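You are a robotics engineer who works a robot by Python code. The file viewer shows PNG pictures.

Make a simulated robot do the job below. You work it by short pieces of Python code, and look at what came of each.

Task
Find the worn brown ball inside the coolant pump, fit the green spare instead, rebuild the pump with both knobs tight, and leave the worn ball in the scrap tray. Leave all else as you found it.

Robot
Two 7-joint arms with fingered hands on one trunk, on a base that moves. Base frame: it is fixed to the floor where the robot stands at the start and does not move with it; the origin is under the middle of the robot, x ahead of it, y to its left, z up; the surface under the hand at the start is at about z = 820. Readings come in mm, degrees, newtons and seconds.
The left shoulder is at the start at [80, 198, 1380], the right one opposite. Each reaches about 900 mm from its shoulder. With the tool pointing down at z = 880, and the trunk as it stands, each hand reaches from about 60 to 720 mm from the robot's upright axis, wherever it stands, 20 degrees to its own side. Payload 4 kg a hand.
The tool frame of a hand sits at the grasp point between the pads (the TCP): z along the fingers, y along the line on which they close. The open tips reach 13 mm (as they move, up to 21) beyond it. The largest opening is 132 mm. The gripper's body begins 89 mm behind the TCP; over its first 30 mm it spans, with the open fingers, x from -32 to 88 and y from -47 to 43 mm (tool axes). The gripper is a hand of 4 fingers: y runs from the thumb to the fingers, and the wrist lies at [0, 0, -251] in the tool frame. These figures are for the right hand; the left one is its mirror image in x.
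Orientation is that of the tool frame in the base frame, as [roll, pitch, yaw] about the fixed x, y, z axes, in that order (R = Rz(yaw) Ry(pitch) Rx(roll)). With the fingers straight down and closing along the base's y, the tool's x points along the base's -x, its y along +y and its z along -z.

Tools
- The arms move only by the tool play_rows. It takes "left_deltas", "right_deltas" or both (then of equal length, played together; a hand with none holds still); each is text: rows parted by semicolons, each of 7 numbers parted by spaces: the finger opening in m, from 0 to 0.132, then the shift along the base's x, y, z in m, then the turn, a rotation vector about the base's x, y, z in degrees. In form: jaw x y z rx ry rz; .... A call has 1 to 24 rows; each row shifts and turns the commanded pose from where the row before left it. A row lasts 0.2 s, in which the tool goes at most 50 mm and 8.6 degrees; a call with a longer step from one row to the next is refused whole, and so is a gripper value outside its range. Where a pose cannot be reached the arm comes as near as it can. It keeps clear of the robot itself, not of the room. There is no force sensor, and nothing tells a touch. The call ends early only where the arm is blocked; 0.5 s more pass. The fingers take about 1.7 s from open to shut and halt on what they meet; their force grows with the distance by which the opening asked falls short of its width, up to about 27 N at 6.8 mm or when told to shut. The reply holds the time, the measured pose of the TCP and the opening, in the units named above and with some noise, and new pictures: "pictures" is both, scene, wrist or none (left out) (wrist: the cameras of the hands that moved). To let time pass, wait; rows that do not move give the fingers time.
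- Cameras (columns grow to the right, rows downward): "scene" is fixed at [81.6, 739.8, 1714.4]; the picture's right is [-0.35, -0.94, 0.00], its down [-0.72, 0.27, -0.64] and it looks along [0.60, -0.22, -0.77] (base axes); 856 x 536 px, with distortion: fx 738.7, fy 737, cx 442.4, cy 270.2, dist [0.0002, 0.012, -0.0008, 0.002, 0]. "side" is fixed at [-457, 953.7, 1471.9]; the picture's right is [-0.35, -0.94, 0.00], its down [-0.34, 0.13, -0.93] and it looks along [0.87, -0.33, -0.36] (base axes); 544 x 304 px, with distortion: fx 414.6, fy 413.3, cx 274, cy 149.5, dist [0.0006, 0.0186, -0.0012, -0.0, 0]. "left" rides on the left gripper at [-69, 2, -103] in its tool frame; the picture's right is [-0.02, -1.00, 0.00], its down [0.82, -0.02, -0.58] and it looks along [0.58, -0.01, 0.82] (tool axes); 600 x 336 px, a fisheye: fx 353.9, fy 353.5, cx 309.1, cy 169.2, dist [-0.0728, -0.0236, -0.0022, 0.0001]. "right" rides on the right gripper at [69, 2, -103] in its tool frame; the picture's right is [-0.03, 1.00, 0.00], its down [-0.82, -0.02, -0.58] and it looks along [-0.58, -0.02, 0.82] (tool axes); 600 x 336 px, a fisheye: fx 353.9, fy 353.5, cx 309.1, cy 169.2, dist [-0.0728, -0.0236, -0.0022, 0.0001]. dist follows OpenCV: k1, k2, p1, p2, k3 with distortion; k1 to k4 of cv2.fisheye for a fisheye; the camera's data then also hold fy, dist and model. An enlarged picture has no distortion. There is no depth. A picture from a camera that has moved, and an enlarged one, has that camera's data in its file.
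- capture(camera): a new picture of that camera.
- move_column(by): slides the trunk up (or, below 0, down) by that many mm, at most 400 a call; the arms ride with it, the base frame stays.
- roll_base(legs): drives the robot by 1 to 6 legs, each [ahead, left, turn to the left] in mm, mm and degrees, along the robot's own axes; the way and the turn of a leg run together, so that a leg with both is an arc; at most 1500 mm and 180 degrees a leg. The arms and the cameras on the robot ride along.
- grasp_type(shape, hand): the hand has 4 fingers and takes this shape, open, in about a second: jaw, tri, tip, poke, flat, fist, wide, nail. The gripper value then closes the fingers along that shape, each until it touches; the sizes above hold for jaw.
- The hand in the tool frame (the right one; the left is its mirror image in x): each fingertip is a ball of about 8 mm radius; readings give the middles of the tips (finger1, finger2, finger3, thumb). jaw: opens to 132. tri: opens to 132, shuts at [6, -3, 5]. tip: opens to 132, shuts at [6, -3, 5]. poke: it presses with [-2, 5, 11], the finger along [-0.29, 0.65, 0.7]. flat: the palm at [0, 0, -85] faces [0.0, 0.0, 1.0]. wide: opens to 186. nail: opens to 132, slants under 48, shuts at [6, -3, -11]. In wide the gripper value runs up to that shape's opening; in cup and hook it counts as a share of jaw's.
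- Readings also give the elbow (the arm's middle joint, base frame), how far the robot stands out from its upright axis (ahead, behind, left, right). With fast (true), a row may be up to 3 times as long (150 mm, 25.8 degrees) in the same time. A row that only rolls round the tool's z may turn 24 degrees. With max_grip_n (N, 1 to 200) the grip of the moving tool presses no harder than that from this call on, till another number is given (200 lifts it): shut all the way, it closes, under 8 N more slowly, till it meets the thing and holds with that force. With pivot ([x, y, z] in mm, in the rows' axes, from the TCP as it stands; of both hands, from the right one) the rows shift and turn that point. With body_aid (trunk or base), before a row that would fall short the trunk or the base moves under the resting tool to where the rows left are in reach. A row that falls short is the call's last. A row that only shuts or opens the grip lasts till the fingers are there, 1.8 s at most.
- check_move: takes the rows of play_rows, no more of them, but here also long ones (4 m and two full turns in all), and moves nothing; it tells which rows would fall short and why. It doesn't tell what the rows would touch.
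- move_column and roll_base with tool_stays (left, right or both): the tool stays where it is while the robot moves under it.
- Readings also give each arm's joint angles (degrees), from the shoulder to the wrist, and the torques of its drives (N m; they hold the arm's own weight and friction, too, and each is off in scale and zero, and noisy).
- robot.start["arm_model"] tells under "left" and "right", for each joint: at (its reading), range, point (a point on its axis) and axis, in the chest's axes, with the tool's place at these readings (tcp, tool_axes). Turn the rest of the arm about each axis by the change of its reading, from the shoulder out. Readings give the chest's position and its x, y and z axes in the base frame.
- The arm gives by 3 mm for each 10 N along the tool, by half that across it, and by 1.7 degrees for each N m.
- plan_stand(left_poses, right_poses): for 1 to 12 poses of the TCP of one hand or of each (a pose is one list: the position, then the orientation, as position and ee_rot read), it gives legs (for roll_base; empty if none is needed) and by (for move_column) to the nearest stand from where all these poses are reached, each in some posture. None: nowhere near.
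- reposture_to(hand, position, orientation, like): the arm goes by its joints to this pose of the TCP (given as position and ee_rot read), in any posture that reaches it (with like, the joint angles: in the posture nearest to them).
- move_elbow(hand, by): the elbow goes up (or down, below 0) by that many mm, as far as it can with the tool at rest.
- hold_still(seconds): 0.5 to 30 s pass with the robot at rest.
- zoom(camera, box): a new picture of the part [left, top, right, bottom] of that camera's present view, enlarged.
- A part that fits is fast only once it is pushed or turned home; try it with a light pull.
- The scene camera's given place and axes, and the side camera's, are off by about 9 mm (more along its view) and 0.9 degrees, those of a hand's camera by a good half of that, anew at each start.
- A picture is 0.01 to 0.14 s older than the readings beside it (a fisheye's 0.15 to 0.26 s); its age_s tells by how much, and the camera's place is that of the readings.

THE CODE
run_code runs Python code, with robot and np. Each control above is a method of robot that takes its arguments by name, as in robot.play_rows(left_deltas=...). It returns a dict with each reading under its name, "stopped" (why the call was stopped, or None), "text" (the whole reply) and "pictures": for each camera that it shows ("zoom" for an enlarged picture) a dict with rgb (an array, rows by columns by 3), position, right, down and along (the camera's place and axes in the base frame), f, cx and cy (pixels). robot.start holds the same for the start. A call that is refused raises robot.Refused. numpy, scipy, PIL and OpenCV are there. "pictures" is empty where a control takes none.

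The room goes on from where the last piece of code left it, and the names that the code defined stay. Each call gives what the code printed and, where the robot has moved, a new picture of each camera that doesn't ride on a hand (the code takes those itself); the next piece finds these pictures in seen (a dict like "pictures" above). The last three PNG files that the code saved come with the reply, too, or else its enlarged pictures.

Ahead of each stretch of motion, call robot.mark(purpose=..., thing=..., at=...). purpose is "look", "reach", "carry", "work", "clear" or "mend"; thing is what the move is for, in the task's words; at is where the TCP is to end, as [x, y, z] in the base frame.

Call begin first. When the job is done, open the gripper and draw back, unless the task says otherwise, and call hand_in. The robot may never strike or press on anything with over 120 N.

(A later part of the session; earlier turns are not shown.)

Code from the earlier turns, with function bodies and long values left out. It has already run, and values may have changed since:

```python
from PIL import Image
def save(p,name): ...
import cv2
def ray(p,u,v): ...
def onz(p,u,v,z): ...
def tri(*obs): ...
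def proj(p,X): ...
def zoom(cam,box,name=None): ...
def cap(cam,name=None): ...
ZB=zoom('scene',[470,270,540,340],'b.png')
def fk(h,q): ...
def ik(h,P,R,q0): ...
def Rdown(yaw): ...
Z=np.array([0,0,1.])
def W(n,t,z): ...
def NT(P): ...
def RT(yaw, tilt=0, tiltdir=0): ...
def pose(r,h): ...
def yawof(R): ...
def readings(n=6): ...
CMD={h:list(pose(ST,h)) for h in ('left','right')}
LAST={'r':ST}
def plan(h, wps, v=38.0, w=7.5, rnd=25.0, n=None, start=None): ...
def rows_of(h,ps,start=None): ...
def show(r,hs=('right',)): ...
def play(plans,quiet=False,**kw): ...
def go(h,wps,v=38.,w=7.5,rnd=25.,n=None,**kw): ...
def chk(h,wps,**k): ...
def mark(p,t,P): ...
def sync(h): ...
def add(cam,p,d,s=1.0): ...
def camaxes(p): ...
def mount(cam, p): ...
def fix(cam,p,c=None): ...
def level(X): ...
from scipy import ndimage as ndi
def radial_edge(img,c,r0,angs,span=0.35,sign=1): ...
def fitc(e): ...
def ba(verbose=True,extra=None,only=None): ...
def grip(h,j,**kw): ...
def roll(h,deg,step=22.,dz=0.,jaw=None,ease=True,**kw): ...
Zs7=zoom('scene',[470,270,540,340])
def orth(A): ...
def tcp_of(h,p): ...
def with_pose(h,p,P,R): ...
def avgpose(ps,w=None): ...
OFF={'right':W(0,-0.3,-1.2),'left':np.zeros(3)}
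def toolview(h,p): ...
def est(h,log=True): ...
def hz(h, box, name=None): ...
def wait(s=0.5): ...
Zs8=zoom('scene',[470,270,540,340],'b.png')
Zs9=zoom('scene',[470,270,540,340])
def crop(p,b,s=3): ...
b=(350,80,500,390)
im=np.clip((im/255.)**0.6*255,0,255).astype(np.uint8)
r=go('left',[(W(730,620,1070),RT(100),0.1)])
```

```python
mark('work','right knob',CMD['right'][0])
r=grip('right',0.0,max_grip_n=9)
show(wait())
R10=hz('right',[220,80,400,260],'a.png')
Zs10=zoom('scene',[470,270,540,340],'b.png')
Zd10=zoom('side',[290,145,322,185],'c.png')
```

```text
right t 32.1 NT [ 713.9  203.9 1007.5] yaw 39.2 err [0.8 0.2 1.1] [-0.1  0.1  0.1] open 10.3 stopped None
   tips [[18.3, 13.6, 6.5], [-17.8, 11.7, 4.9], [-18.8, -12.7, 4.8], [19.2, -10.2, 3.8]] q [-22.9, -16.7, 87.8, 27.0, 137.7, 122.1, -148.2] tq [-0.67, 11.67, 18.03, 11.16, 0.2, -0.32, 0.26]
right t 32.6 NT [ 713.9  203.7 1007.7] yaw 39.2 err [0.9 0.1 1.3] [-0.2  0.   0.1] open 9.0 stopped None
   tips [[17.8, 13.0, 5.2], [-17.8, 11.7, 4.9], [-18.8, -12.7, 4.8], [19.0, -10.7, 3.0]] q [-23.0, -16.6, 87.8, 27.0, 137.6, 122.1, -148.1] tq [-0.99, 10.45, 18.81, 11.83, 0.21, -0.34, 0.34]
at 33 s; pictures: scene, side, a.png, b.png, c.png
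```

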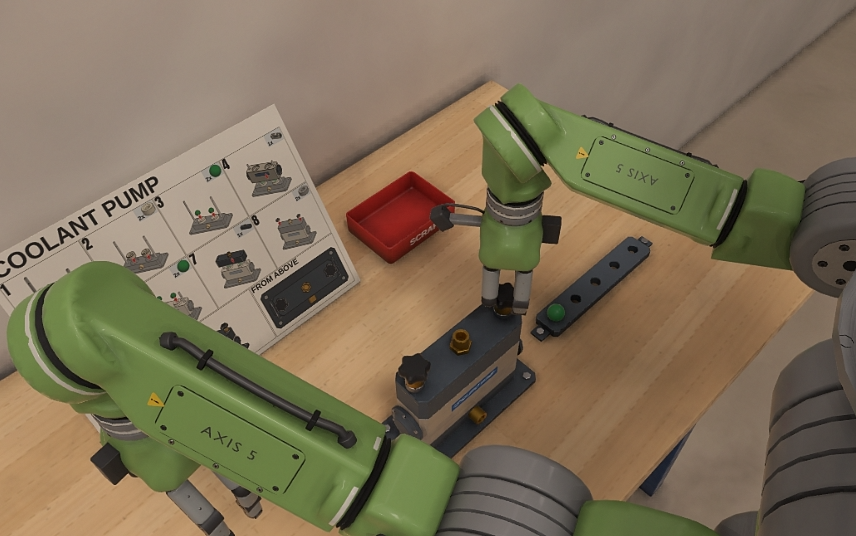

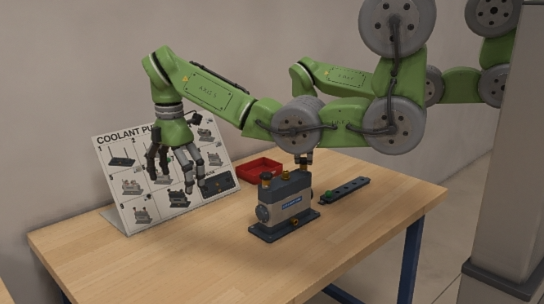

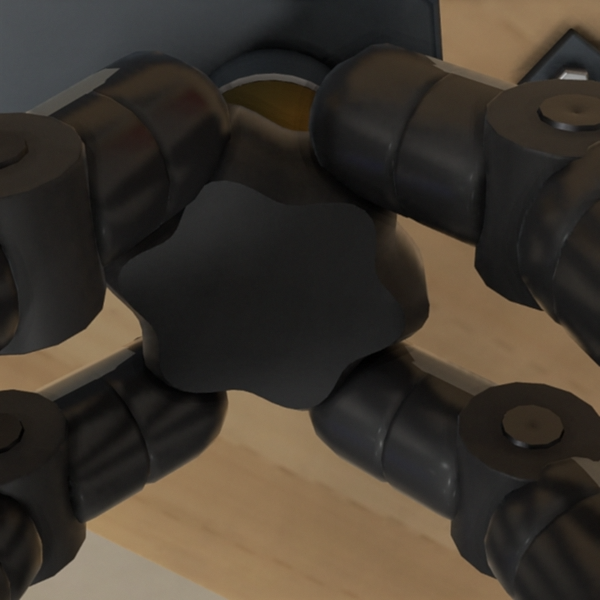

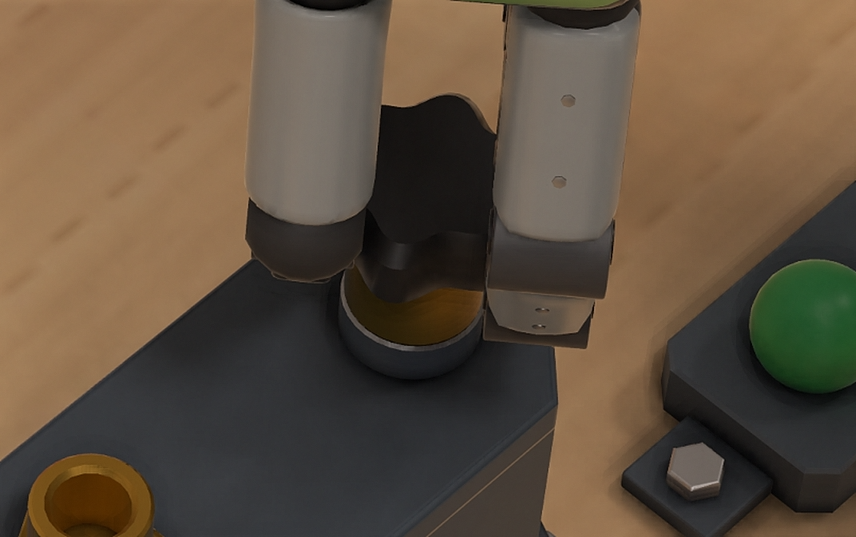

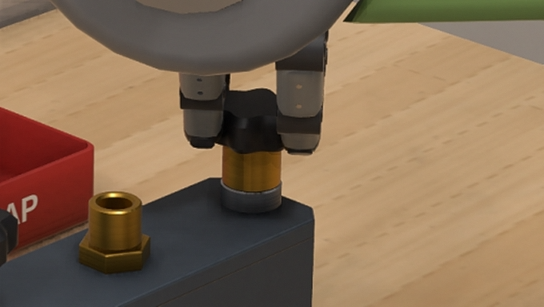

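```python
r=roll('right',16,step=8)
show(wait())
R11=hz('right',[220,80,400,260],'a.png')
Zs11=zoom('scene',[470,270,540,340],'b.png')
Zd11=zoom('side',[290,145,322,185],'c.png')
```

```text
right t 33.7 NT [ 711.8  200.5 1007.6] yaw 55.2 err [-1.3 -3.1  1.2] [-0.2  0.3  0.1] open 6.3 stopped None
   tips [[17.8, 13.0, 5.2], [-17.4, 7.1, 3.5], [-18.4, -8.0, 3.8], [21.6, -7.9, 4.3]] q [-22.9, -16.5, 88.3, 27.5, 136.4, 124.0, -165.3] tq [-2.66, 11.02, 17.79, 11.45, 0.8, -0.33, 0.14]
right t 34.2 NT [ 711.7  200.6 1007.6] yaw 55.3 err [-1.4 -3.1  1.2] [-0.2  0.3  0.2] open 6.4 stopped None
   tips [[18.0, 12.6, 6.6], [-17.4, 7.1, 3.5], [-18.4, -8.0, 3.8], [21.6, -7.9, 4.3]] q [-22.9, -16.3, 88.1, 27.3, 136.4, 124.0, -165.4] tq [-2.52, 10.51, 16.49, 10.3, 0.88, -0.33, 0.25]
at 34 s; pictures: scene, side, a.png, b.png, c.png
```

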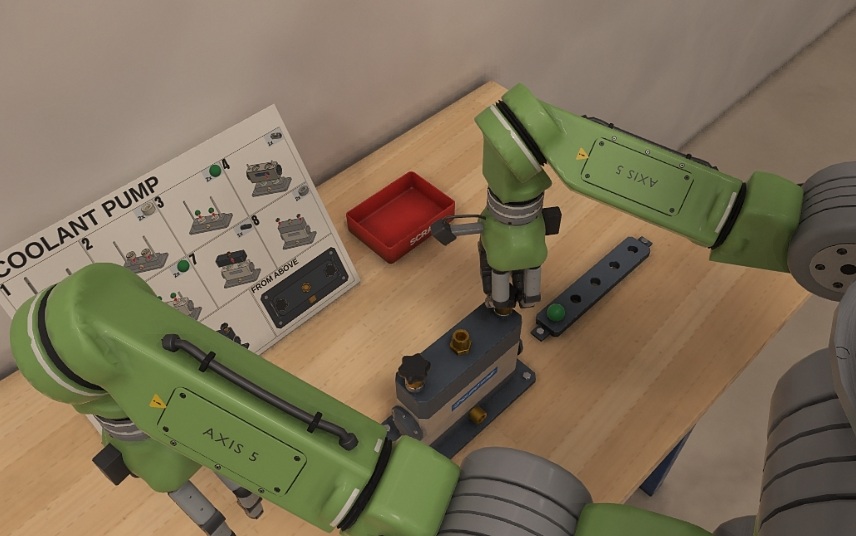

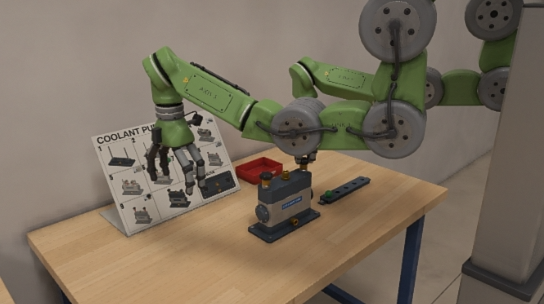

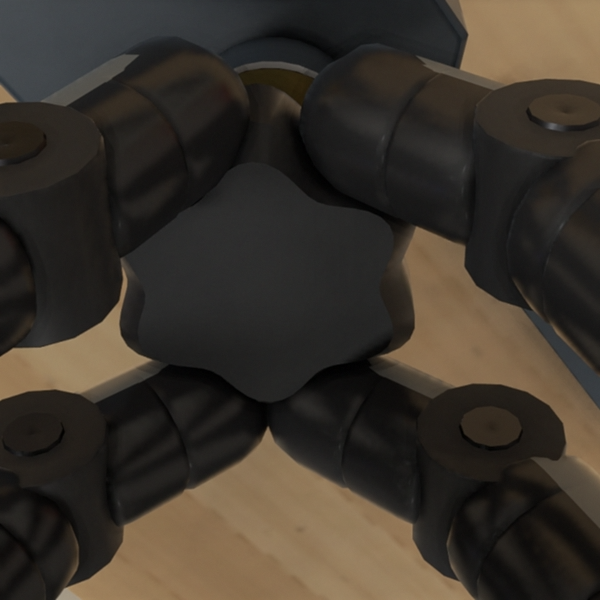

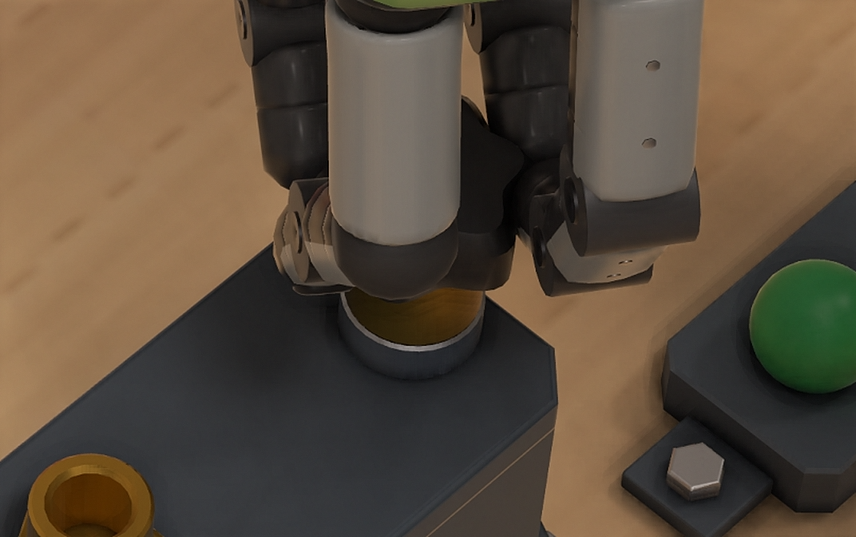

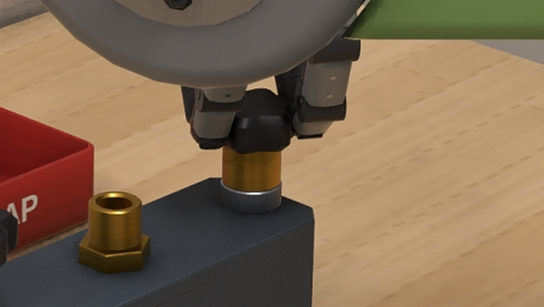

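```python
mark('reach','right knob',CMD['right'][0])
r=grip('right',0.044,quiet=True)
r=roll('right',-300)
show(wait());print(LAST['r']['chest position'])
print(NT(est('right')[0]),NT(CMD['right'][0]))
R12=hz('right',[220,80,400,260],'a.png')
Zs12=zoom('scene',[470,270,540,340],'b.png')
Zd12=zoom('side',[290,145,322,185],'c.png')
```

```text
right t 39.5 NT [ 714.3  204.3 1009.1] yaw 114.9 err [1.2 0.7 2.7] [ 0.1  0.3 -0.2] open 44.9 stopped None
   tips [[17.7, 29.2, 5.0], [-17.9, 29.7, 4.7], [-18.8, -29.8, 5.5], [18.7, -30.3, 4.9]] q [-22.9, -2.4, 47.1, 69.4, 116.1, 152.4, 114.2] tq [-1.05, 8.83, 14.0, 8.93, 0.04, 0.12, 0.21]
right t 40.0 NT [ 713.7  203.8 1010.3] yaw 115.2 err [0.7 0.2 3.9] [-0.1  0.2  0.1] open 44.9 stopped None
   tips [[17.7, 29.2, 5.0], [-17.9, 29.7, 4.7], [-18.8, -29.8, 5.5], [18.7, -30.3, 4.9]] q [-22.9, -2.6, 47.6, 69.3, 115.8, 152.7, 113.7] tq [-0.82, 9.37, 13.34, 8.22, 0.12, 0.05, 0.2]
[127.6, 308.6, 1431.1]
[ 713.1  204.  1011. ] [ 713.   203.6 1006.4]
at 40 s; pictures: scene, side, a.png, b.png, c.png
```

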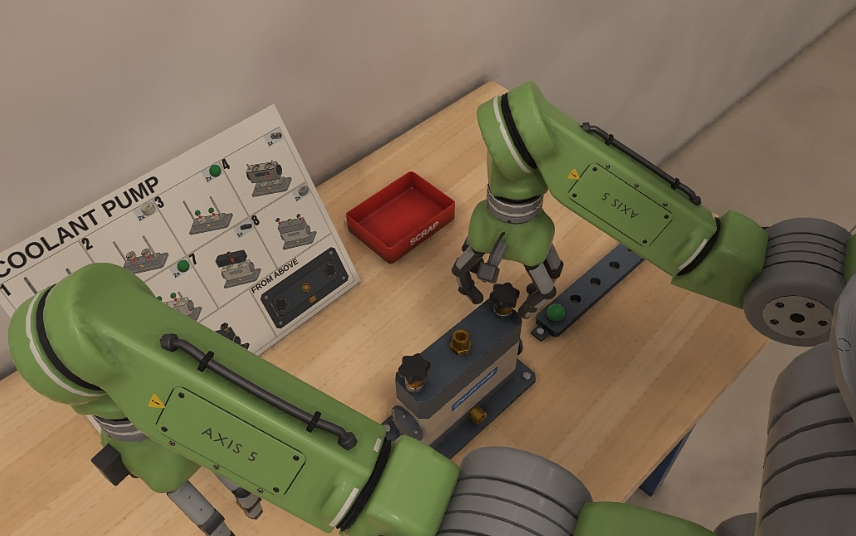

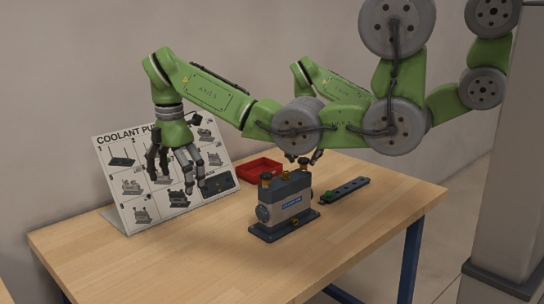

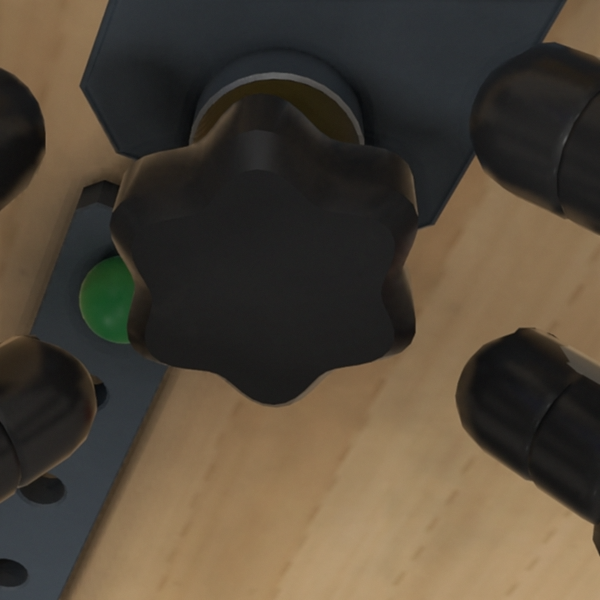

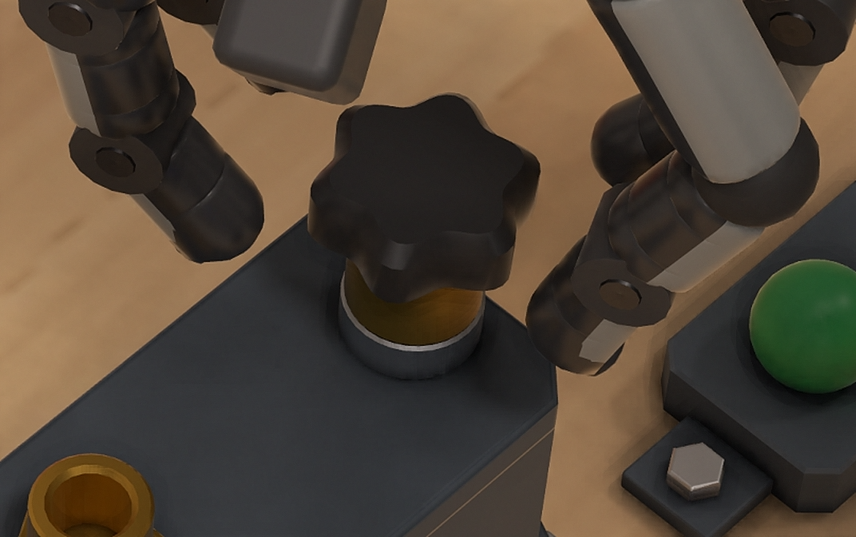

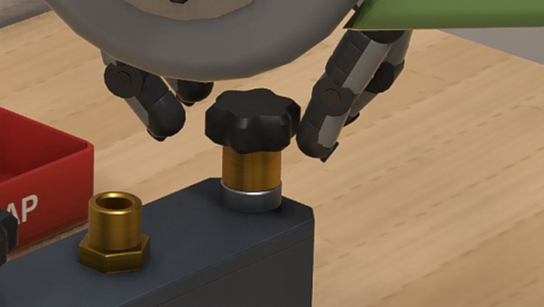

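```python
OFF['right']=W(0.4,0.4,4.0)
r=go('right',[(W(713.7,204.2,1007.5)-OFF['right'],None,0.044)],n=1,quiet=True)
r=grip('right',0.0,max_grip_n=9)
R13=hz('right',[220,80,400,260])
mark('work','right knob',CMD['right'][0])
r=roll('right',100,step=15)
R14=hz('right',[220,80,400,260])
Image.fromarray(np.hstack([R13['rgb'],R14['rgb']])).save('a.png')
Zs14=zoom('scene',[470,270,540,340],'b.png')
Zd14=zoom('side',[290,145,322,185],'c.png')
```

```text
right t 42.7 NT [ 714.1  204.5 1005.6] yaw 115.3 err [0.8 0.7 2.1] [-0.1  0.2  0.2] open 17.1 stopped None
   tips [[17.8, 18.0, 5.1], [-18.1, 16.8, 6.3], [-18.0, -18.4, 5.0], [18.4, -17.2, 5.5]] q [-22.8, -2.2, 46.3, 69.8, 116.6, 151.8, 114.5] tq [-0.74, 8.59, 13.71, 8.39, 0.06, 0.06, 0.22]
right t 44.9 NT [ 713.6  204.1 1005.1] yaw 215.2 err [0.3 0.3 1.6] [-0.1  0.1  0.1] open 7.8 stopped None
   tips [[17.4, 9.8, 3.5], [-18.0, 9.7, 3.5], [-18.3, -10.4, 4.1], [19.3, -9.4, 3.8]] q [-22.9, -9.2, 62.2, 55.8, 125.6, 140.3, 23.7] tq [-0.92, 8.96, 14.84, 9.25, -0.06, 0.17, 0.18]
at 45 s; pictures: scene, side, a.png, b.png, c.png
```

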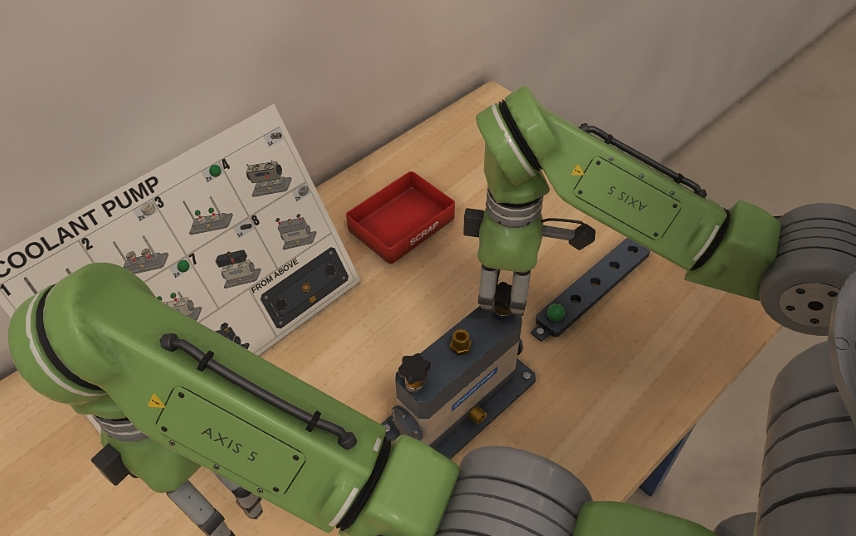

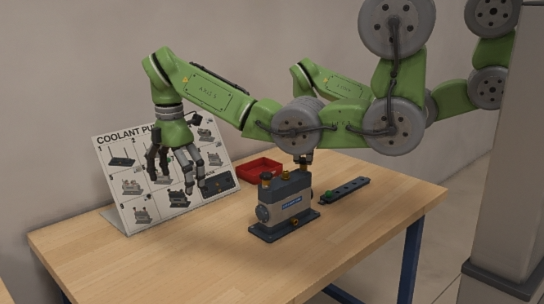

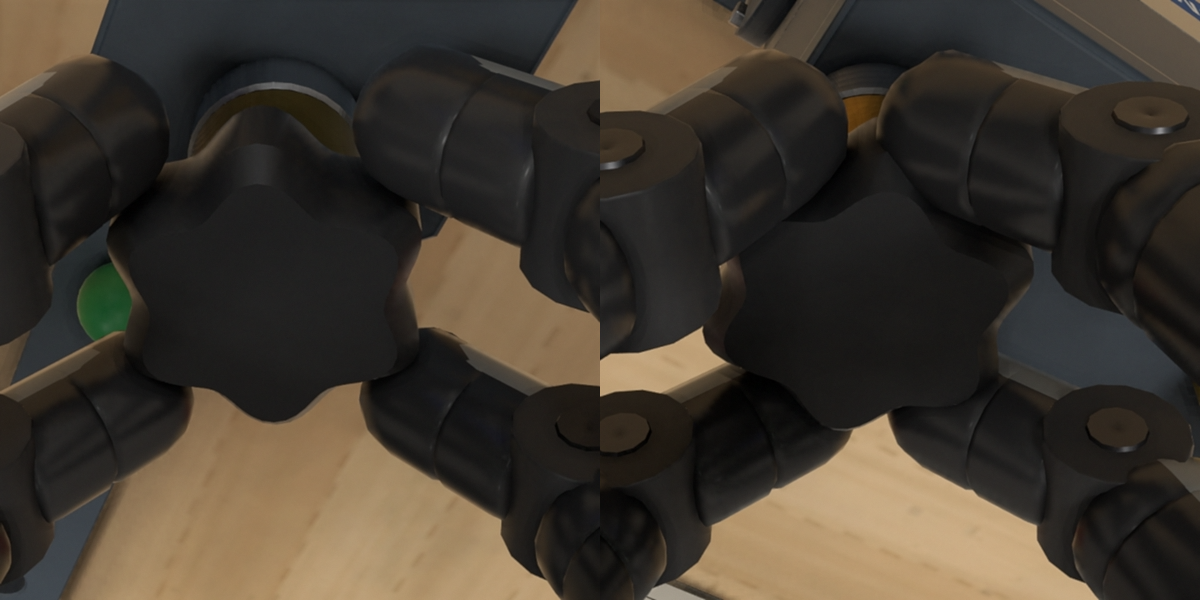

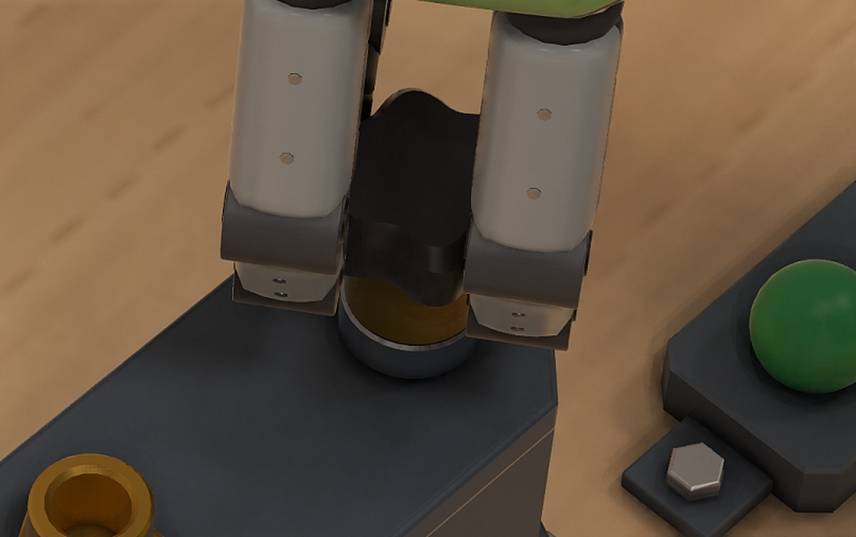

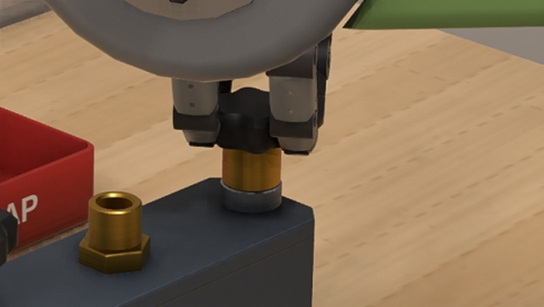

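```python
r=roll('right',180,step=18)
R15=hz('right',[220,80,400,260],'a.png')
Zs15=zoom('scene',[470,270,540,340],'b.png')
Zd15=zoom('side',[290,145,322,185],'c.png')
```

```text
right t 47.6 NT [ 713.4  204.4 1005.3] yaw 35.3 err [0.1 0.6 1.8] [ 0.2 -0.1  0.2] open 7.7 stopped None
   tips [[17.4, 9.8, 3.5], [-17.7, 9.9, 2.8], [-18.6, -9.3, 4.3], [20.2, -7.3, 4.1]] q [-23.0, -16.7, 85.9, 31.0, 136.1, 124.7, -145.7] tq [-0.64, 9.88, 16.27, 9.87, 0.03, -0.4, 0.22]
at 48 s; pictures: scene, side, a.png, b.png, c.png
```

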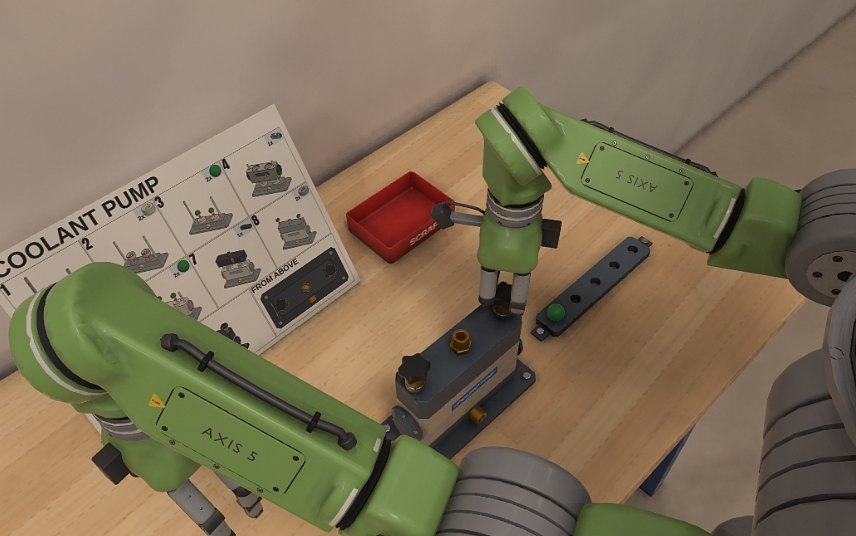

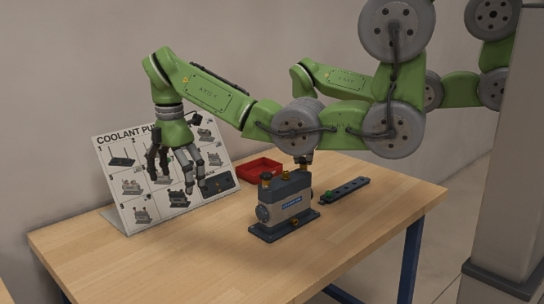

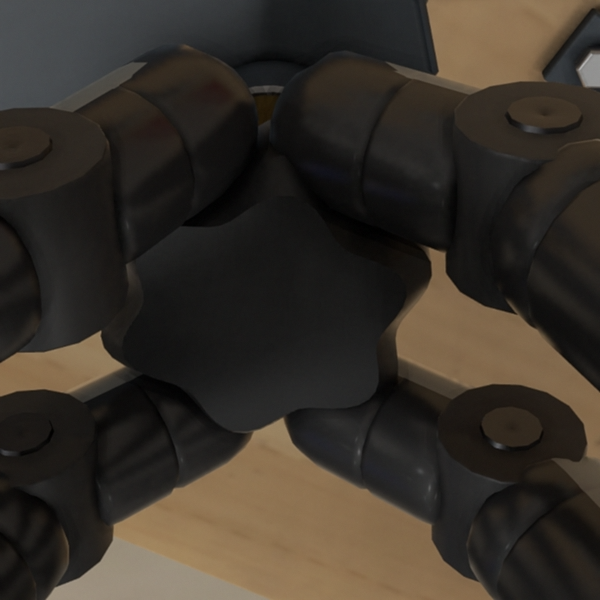

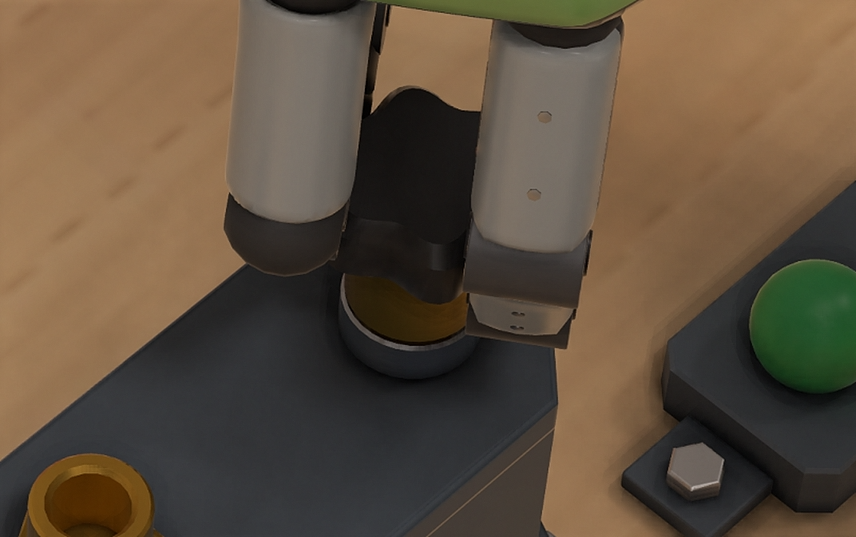

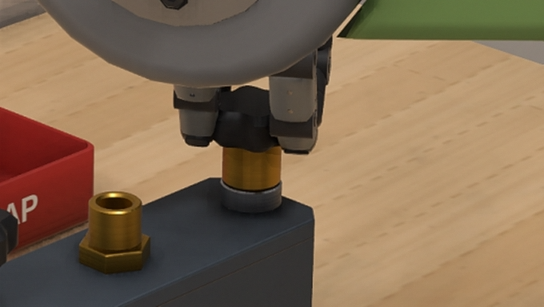

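```python
YAW={'right':395.2}
def turn_to(h,y,**kw):
    r=roll(h,y-YAW[h],**kw);YAW[h]=y;return r
def knobtop(p,x0,x1,y0,y1):
    g=p['rgb'].astype(float).sum(2);out=[]
    for x in range(x0,x1,2):
        d=np.gradient(ndi.gaussian_filter1d(g[y0:y1,x],1));i=int(np.argmin(d[1:-1]))+1
        out.append(y0+i+0.5*(d[i-1]-d[i+1])/(d[i-1]-2*d[i]+d[i+1]+1e-9))
    return np.array(out)
def unscrew_stroke(S,E,dz=0.,thing='right knob'):
    mark('reach',thing,CMD['right'][0])
    grip('right',0.040,quiet=True)
    turn_to('right',S,quiet=True,step=23)
    if dz: go('right',[(CMD['right'][0]+Z*dz,None,None)],n=1,quiet=True)
    grip('right',0.0,max_grip_n=9,quiet=True)
    mark('work',thing,CMD['right'][0])
    return turn_to('right',E,step=21)
r=unscrew_stroke(82,413,dz=0.8)
R16=hz('right',[220,80,400,260],'a.png')
Zs16=zoom('scene',[470,270,540,340],'b.png')
Zd16=zoom('side',[290,145,322,185],'c.png')
```

```text
right t 58.9 NT [ 714.   204.4 1006.7] yaw 53.0 err [0.7 0.6 2.4] [-0.  -0.3  0.1] open 16.4 stopped None
   tips [[18.6, 15.8, 3.0], [-17.5, 13.6, 4.0], [-17.7, -14.2, 3.7], [19.1, -14.3, 4.1]] q [-23.1, -17.3, 88.1, 28.5, 136.8, 123.2, -162.6] tq [-1.62, 8.32, 14.82, 8.4, 0.28, 0.3, 0.26]
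at 59 s; pictures: scene, side, a.png, b.png, c.png
```

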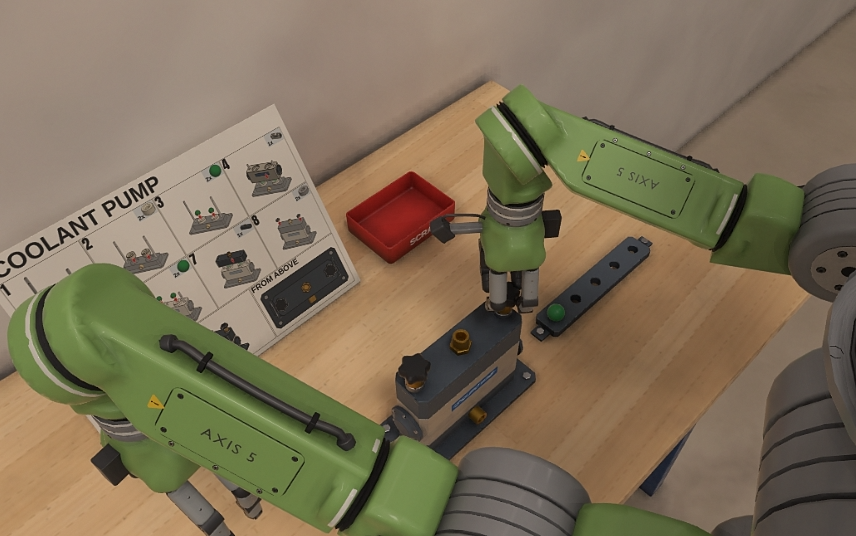

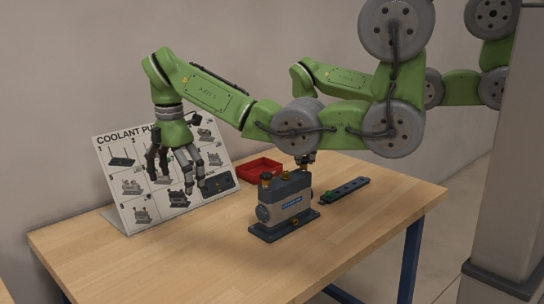

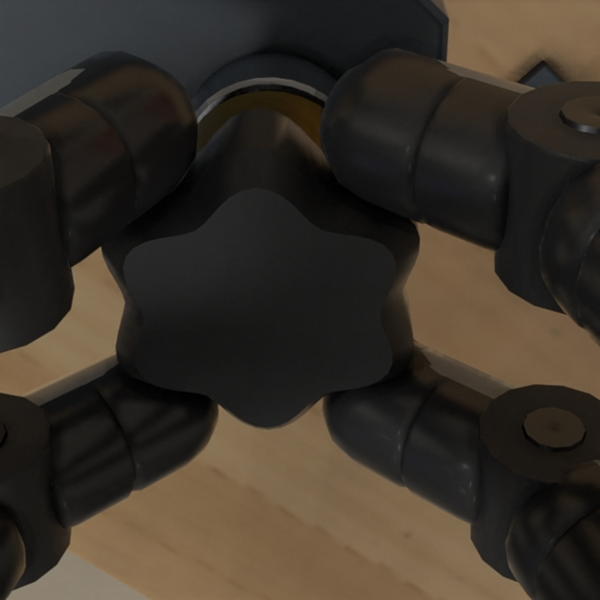

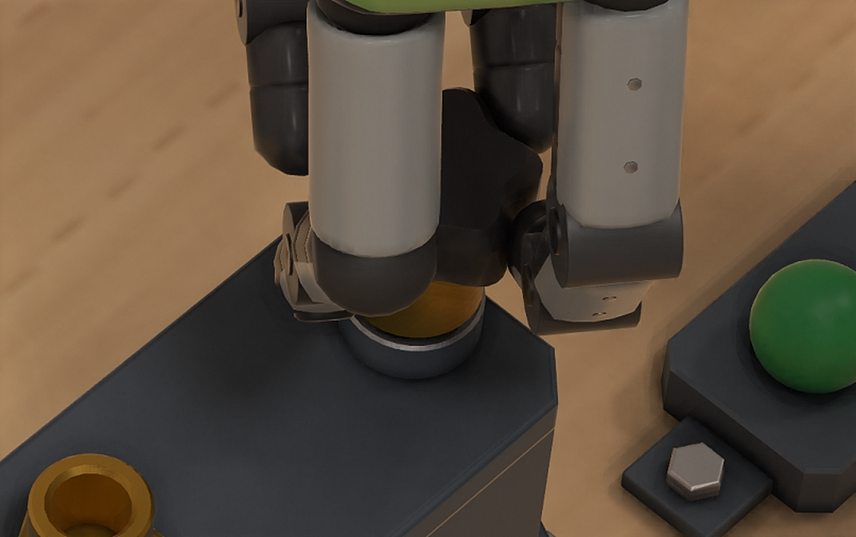

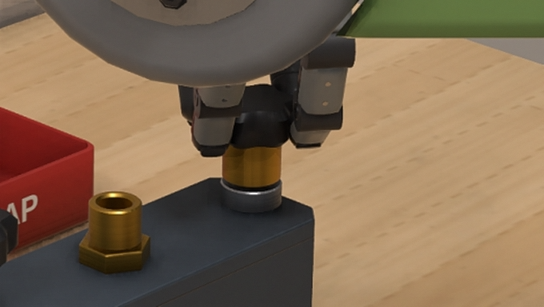

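```python
r=go('right',[(CMD['right'][0]+Z*3,None,None)],n=2)
Zs17=zoom('scene',[470,270,540,340],'b.png')
Zd17=zoom('side',[290,145,322,185],'c.png')
```

```text
right t 59.7 NT [ 714.   204.2 1007. ] yaw 52.9 err [ 0.7  0.4 -0.3] [-0.1 -0.   0. ] open 16.4 stopped None
   tips [[17.8, 13.4, 4.7], [-17.5, 13.6, 4.0], [-17.7, -14.2, 3.7], [19.1, -14.3, 4.1]] q [-23.0, -17.1, 87.7, 29.9, 135.7, 125.2, -163.5] tq [-1.03, 9.24, 17.71, 10.51, -0.16, 0.0, 0.29]
at 60 s; pictures: scene, side, b.png, c.png
```

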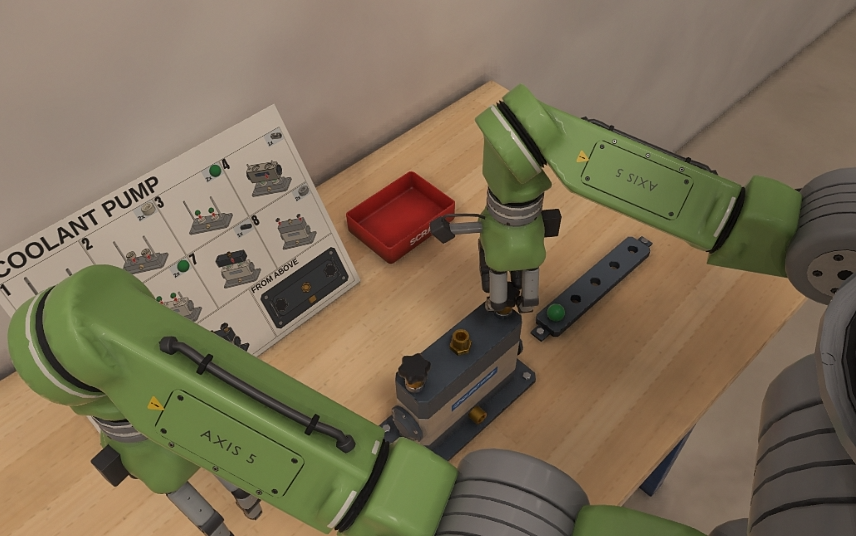

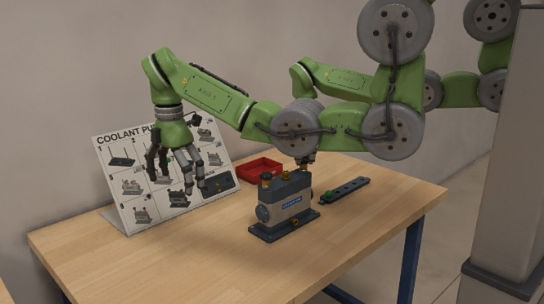

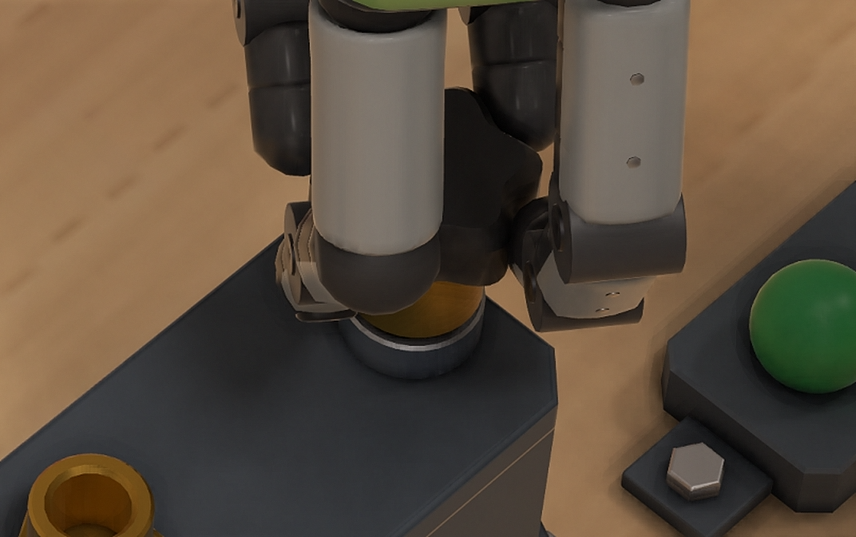

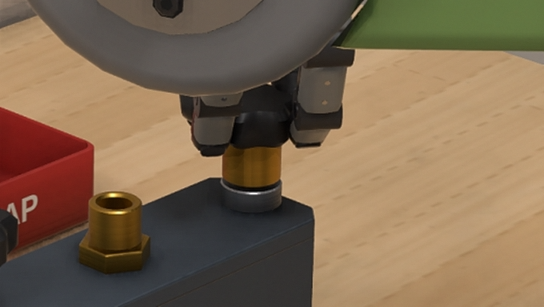

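```python
def unscrew_stroke(S,E,down=1.5,up=3.0,thing='right knob'):
    mark('reach',thing,CMD['right'][0])
    grip('right',0.040,quiet=True)
    try: turn_to('right',S,quiet=True,step=23,dz=-down)
    except robot.Refused as e:
        print('refused',e); turn_to('right',S,quiet=True,step=23); go('right',[(CMD['right'][0]-Z*down,None,None)],n=1,quiet=True)
    grip('right',0.0,max_grip_n=9,quiet=True)
    mark('work',thing,CMD['right'][0])
    try: return turn_to('right',E,step=21,dz=up)
    except robot.Refused as e:
        turn_to('right',E,step=21,quiet=True); return go('right',[(CMD['right'][0]+Z*up,None,None)],n=2)
r=unscrew_stroke(113,415,down=1.8,up=3.2)
R18=hz('right',[220,80,400,260],'a.png')
Zs18=zoom('scene',[470,270,540,340],'b.png')
Zd18=zoom('side',[290,145,322,185],'c.png')
```

```text
right t 69.9 NT [ 713.3  204.1 1011.6] yaw 55.3 err [0.  0.3 2.9] [0.2 0.1 0.4] open 9.5 stopped None
   tips [[18.1, 14.3, 4.1], [-18.1, 19.1, 4.5], [-18.1, -14.6, 4.2], [20.4, -7.7, 5.1]] q [-22.8, -17.4, 89.3, 27.5, 137.1, 123.6, -165.3] tq [1.41, 9.64, 17.94, 10.13, -0.7, 0.03, 0.13]
at 70 s; pictures: scene, side, a.png, b.png, c.png
```

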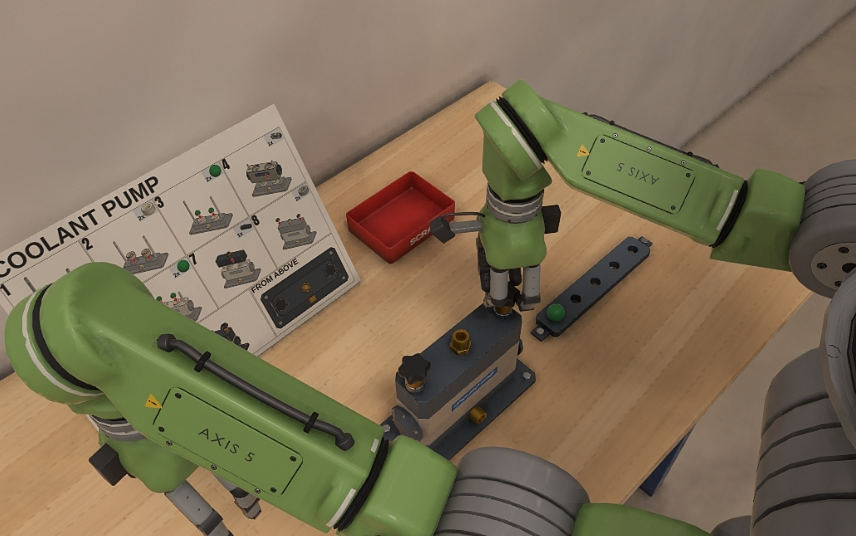

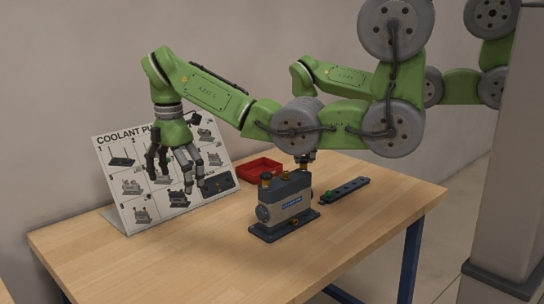

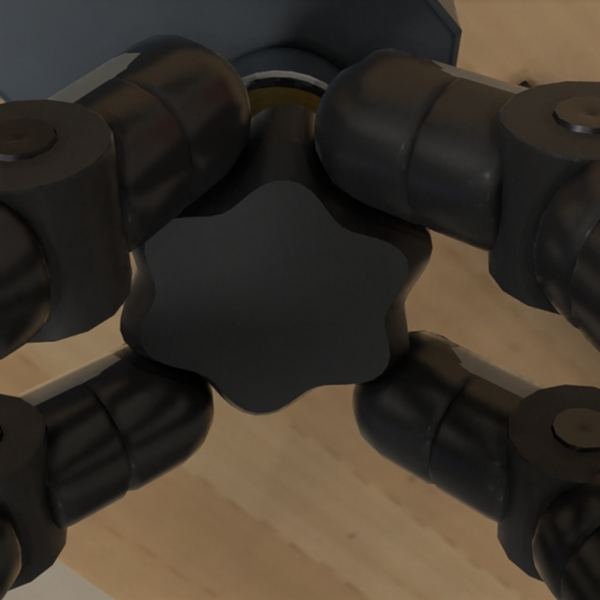

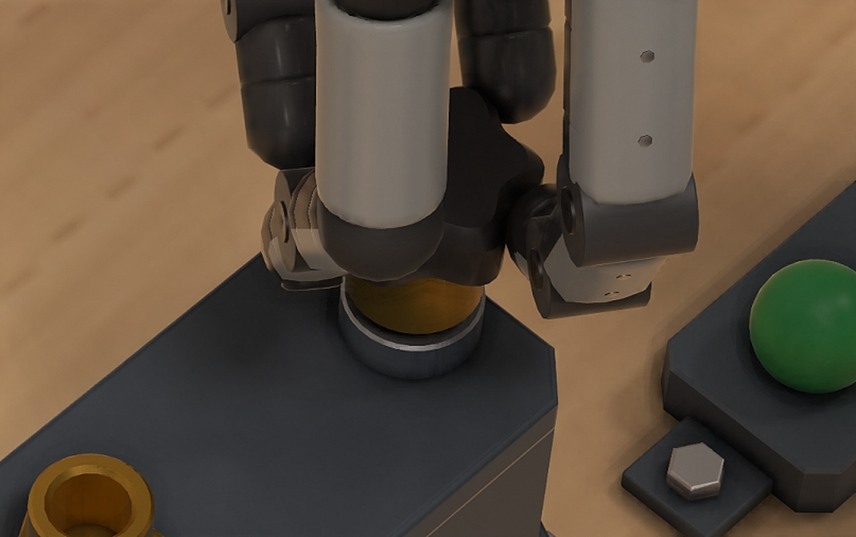

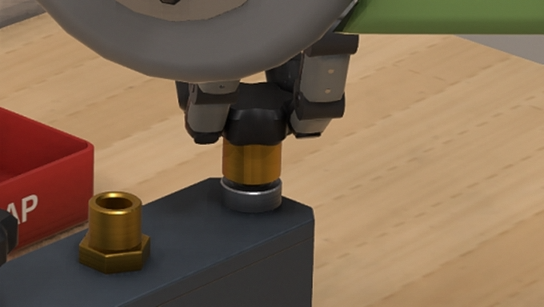

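```python
def brief(r,h='right'):
    P,R=pose(r,h);print('  t',r['time'],NT(P),'cmd',NT(CMD[h][0]),'yaw %.1f'%yawof(R),'tips y',[t[1] for t in r[h+'_fingertips']],'tq',r[h+'_joint torques'],'chest z',r['chest position'][2],r['stopped'] or '')
def unscrew_stroke(S,E,down=1.5,up=3.0,thing='right knob'):
    mark('reach',thing,CMD['right'][0])
    grip('right',0.040,quiet=True)
    brief(turn_to('right',S,quiet=True,step=23,dz=-down))
    brief(grip('right',0.0,max_grip_n=9,quiet=True))
    mark('work',thing,CMD['right'][0])
    r=turn_to('right',E,step=21,dz=up,quiet=True);brief(r);return r
r=unscrew_stroke(107,415,down=3.2,up=2.4)
R18=hz('right',[220,80,400,260],'a.png')
Zs18=zoom('scene',[470,270,540,340],'b.png')
Zd18=zoom('side',[290,145,322,185],'c.png')
```

```text
t 74.7 [ 713.6  203.7 1008.1] cmd [ 713.3  203.8 1005.5] yaw 107.0 tips y [27.4, 28.0, -28.0, -27.9] tq [-1.13, 8.83, 13.84, 8.66, 0.0, 0.15, 0.21] chest z 1431.8 
  t 76.3 [ 713.8  202.9 1010.6] cmd [ 713.3  203.8 1005.5] yaw 107.0 tips y [18.1, 19.7, -15.5, -19.4] tq [-1.3, 10.04, 14.39, 8.49, 0.14, 0.04, 0.17] chest z 1431.7 
  t 80.0 [ 712.6  203.5 1010.2] cmd [ 713.3  203.8 1007.9] yaw 55.0 tips y [16.7, 14.2, -11.2, -15.5] tq [-0.58, 10.92, 19.14, 11.85, 0.01, -0.36, 0.19] chest z 1425.8
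at 80 s; pictures: scene, side, a.png, b.png, c.png
```

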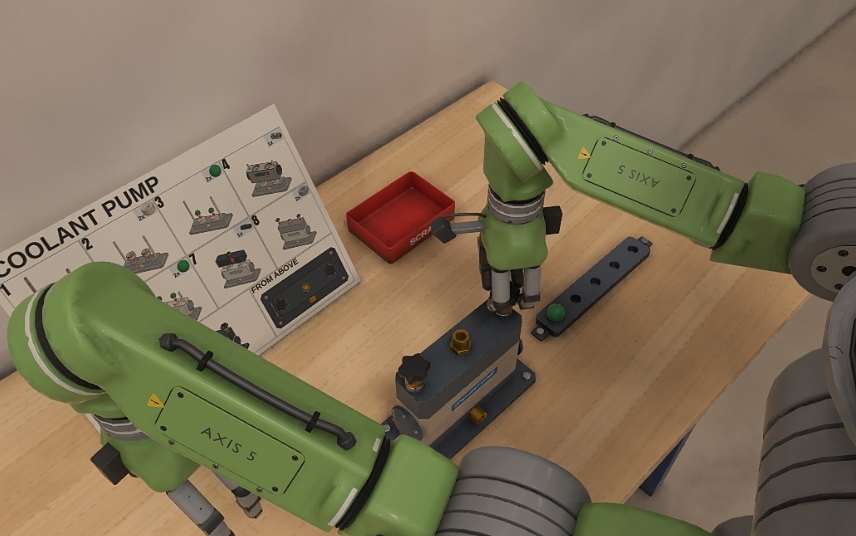

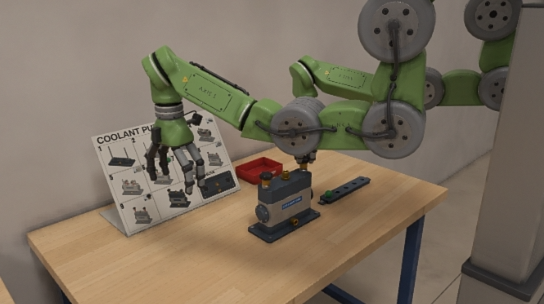

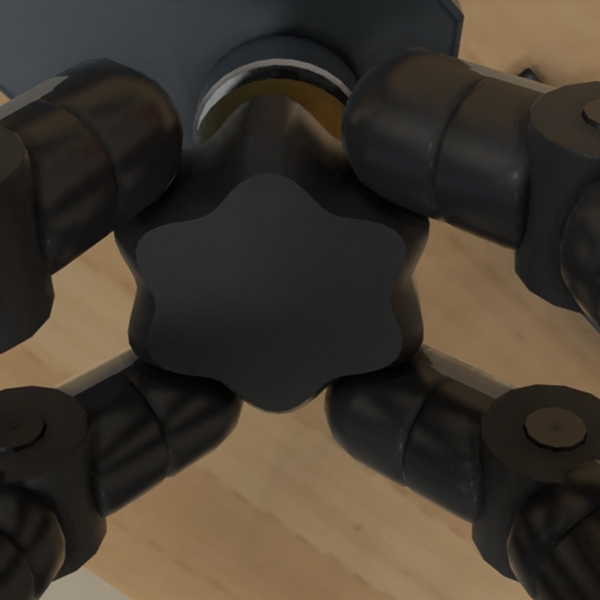

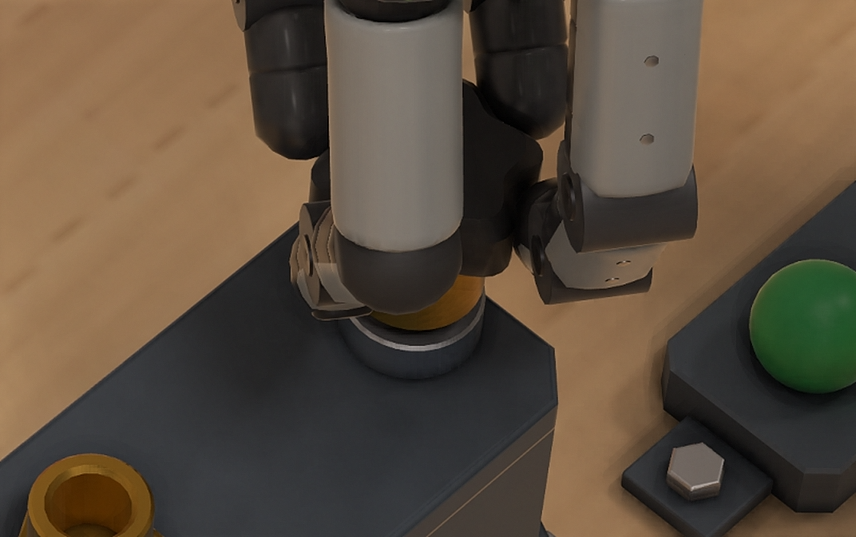

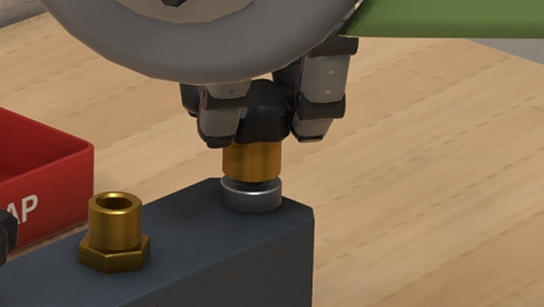

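```python
r=unscrew_stroke(115,415,down=1.4,up=1.4)
R18=hz('right',[220,80,400,260],'a.png')
Zs18=zoom('scene',[470,270,540,340],'b.png')
Zd18=zoom('side',[290,145,322,185],'c.png')
```

```text
t 84.7 [ 713.9  203.9 1008.7] cmd [ 713.3  203.8 1006.5] yaw 114.7 tips y [27.9, 28.3, -28.4, -27.7] tq [-0.39, 9.48, 13.38, 8.87, 0.19, 0.01, 0.18] chest z 1430.6 
  t 86.2 [ 711.8  204.  1010.5] cmd [ 713.3  203.8 1006.5] yaw 115.1 tips y [18.3, 20.2, -18.4, -12.7] tq [-0.99, 9.76, 14.43, 8.79, -0.03, -0.19, 0.19] chest z 1430.6 
  t 89.9 [ 714.6  205.  1012.3] cmd [ 713.3  203.8 1007.9] yaw 55.2 tips y [13.7, 18.1, -16.2, -7.0] tq [-0.92, 8.47, 15.31, 8.68, -0.15, 0.08, 0.22] chest z 1423.7
at 90 s; pictures: scene, side, a.png, b.png, c.png
```

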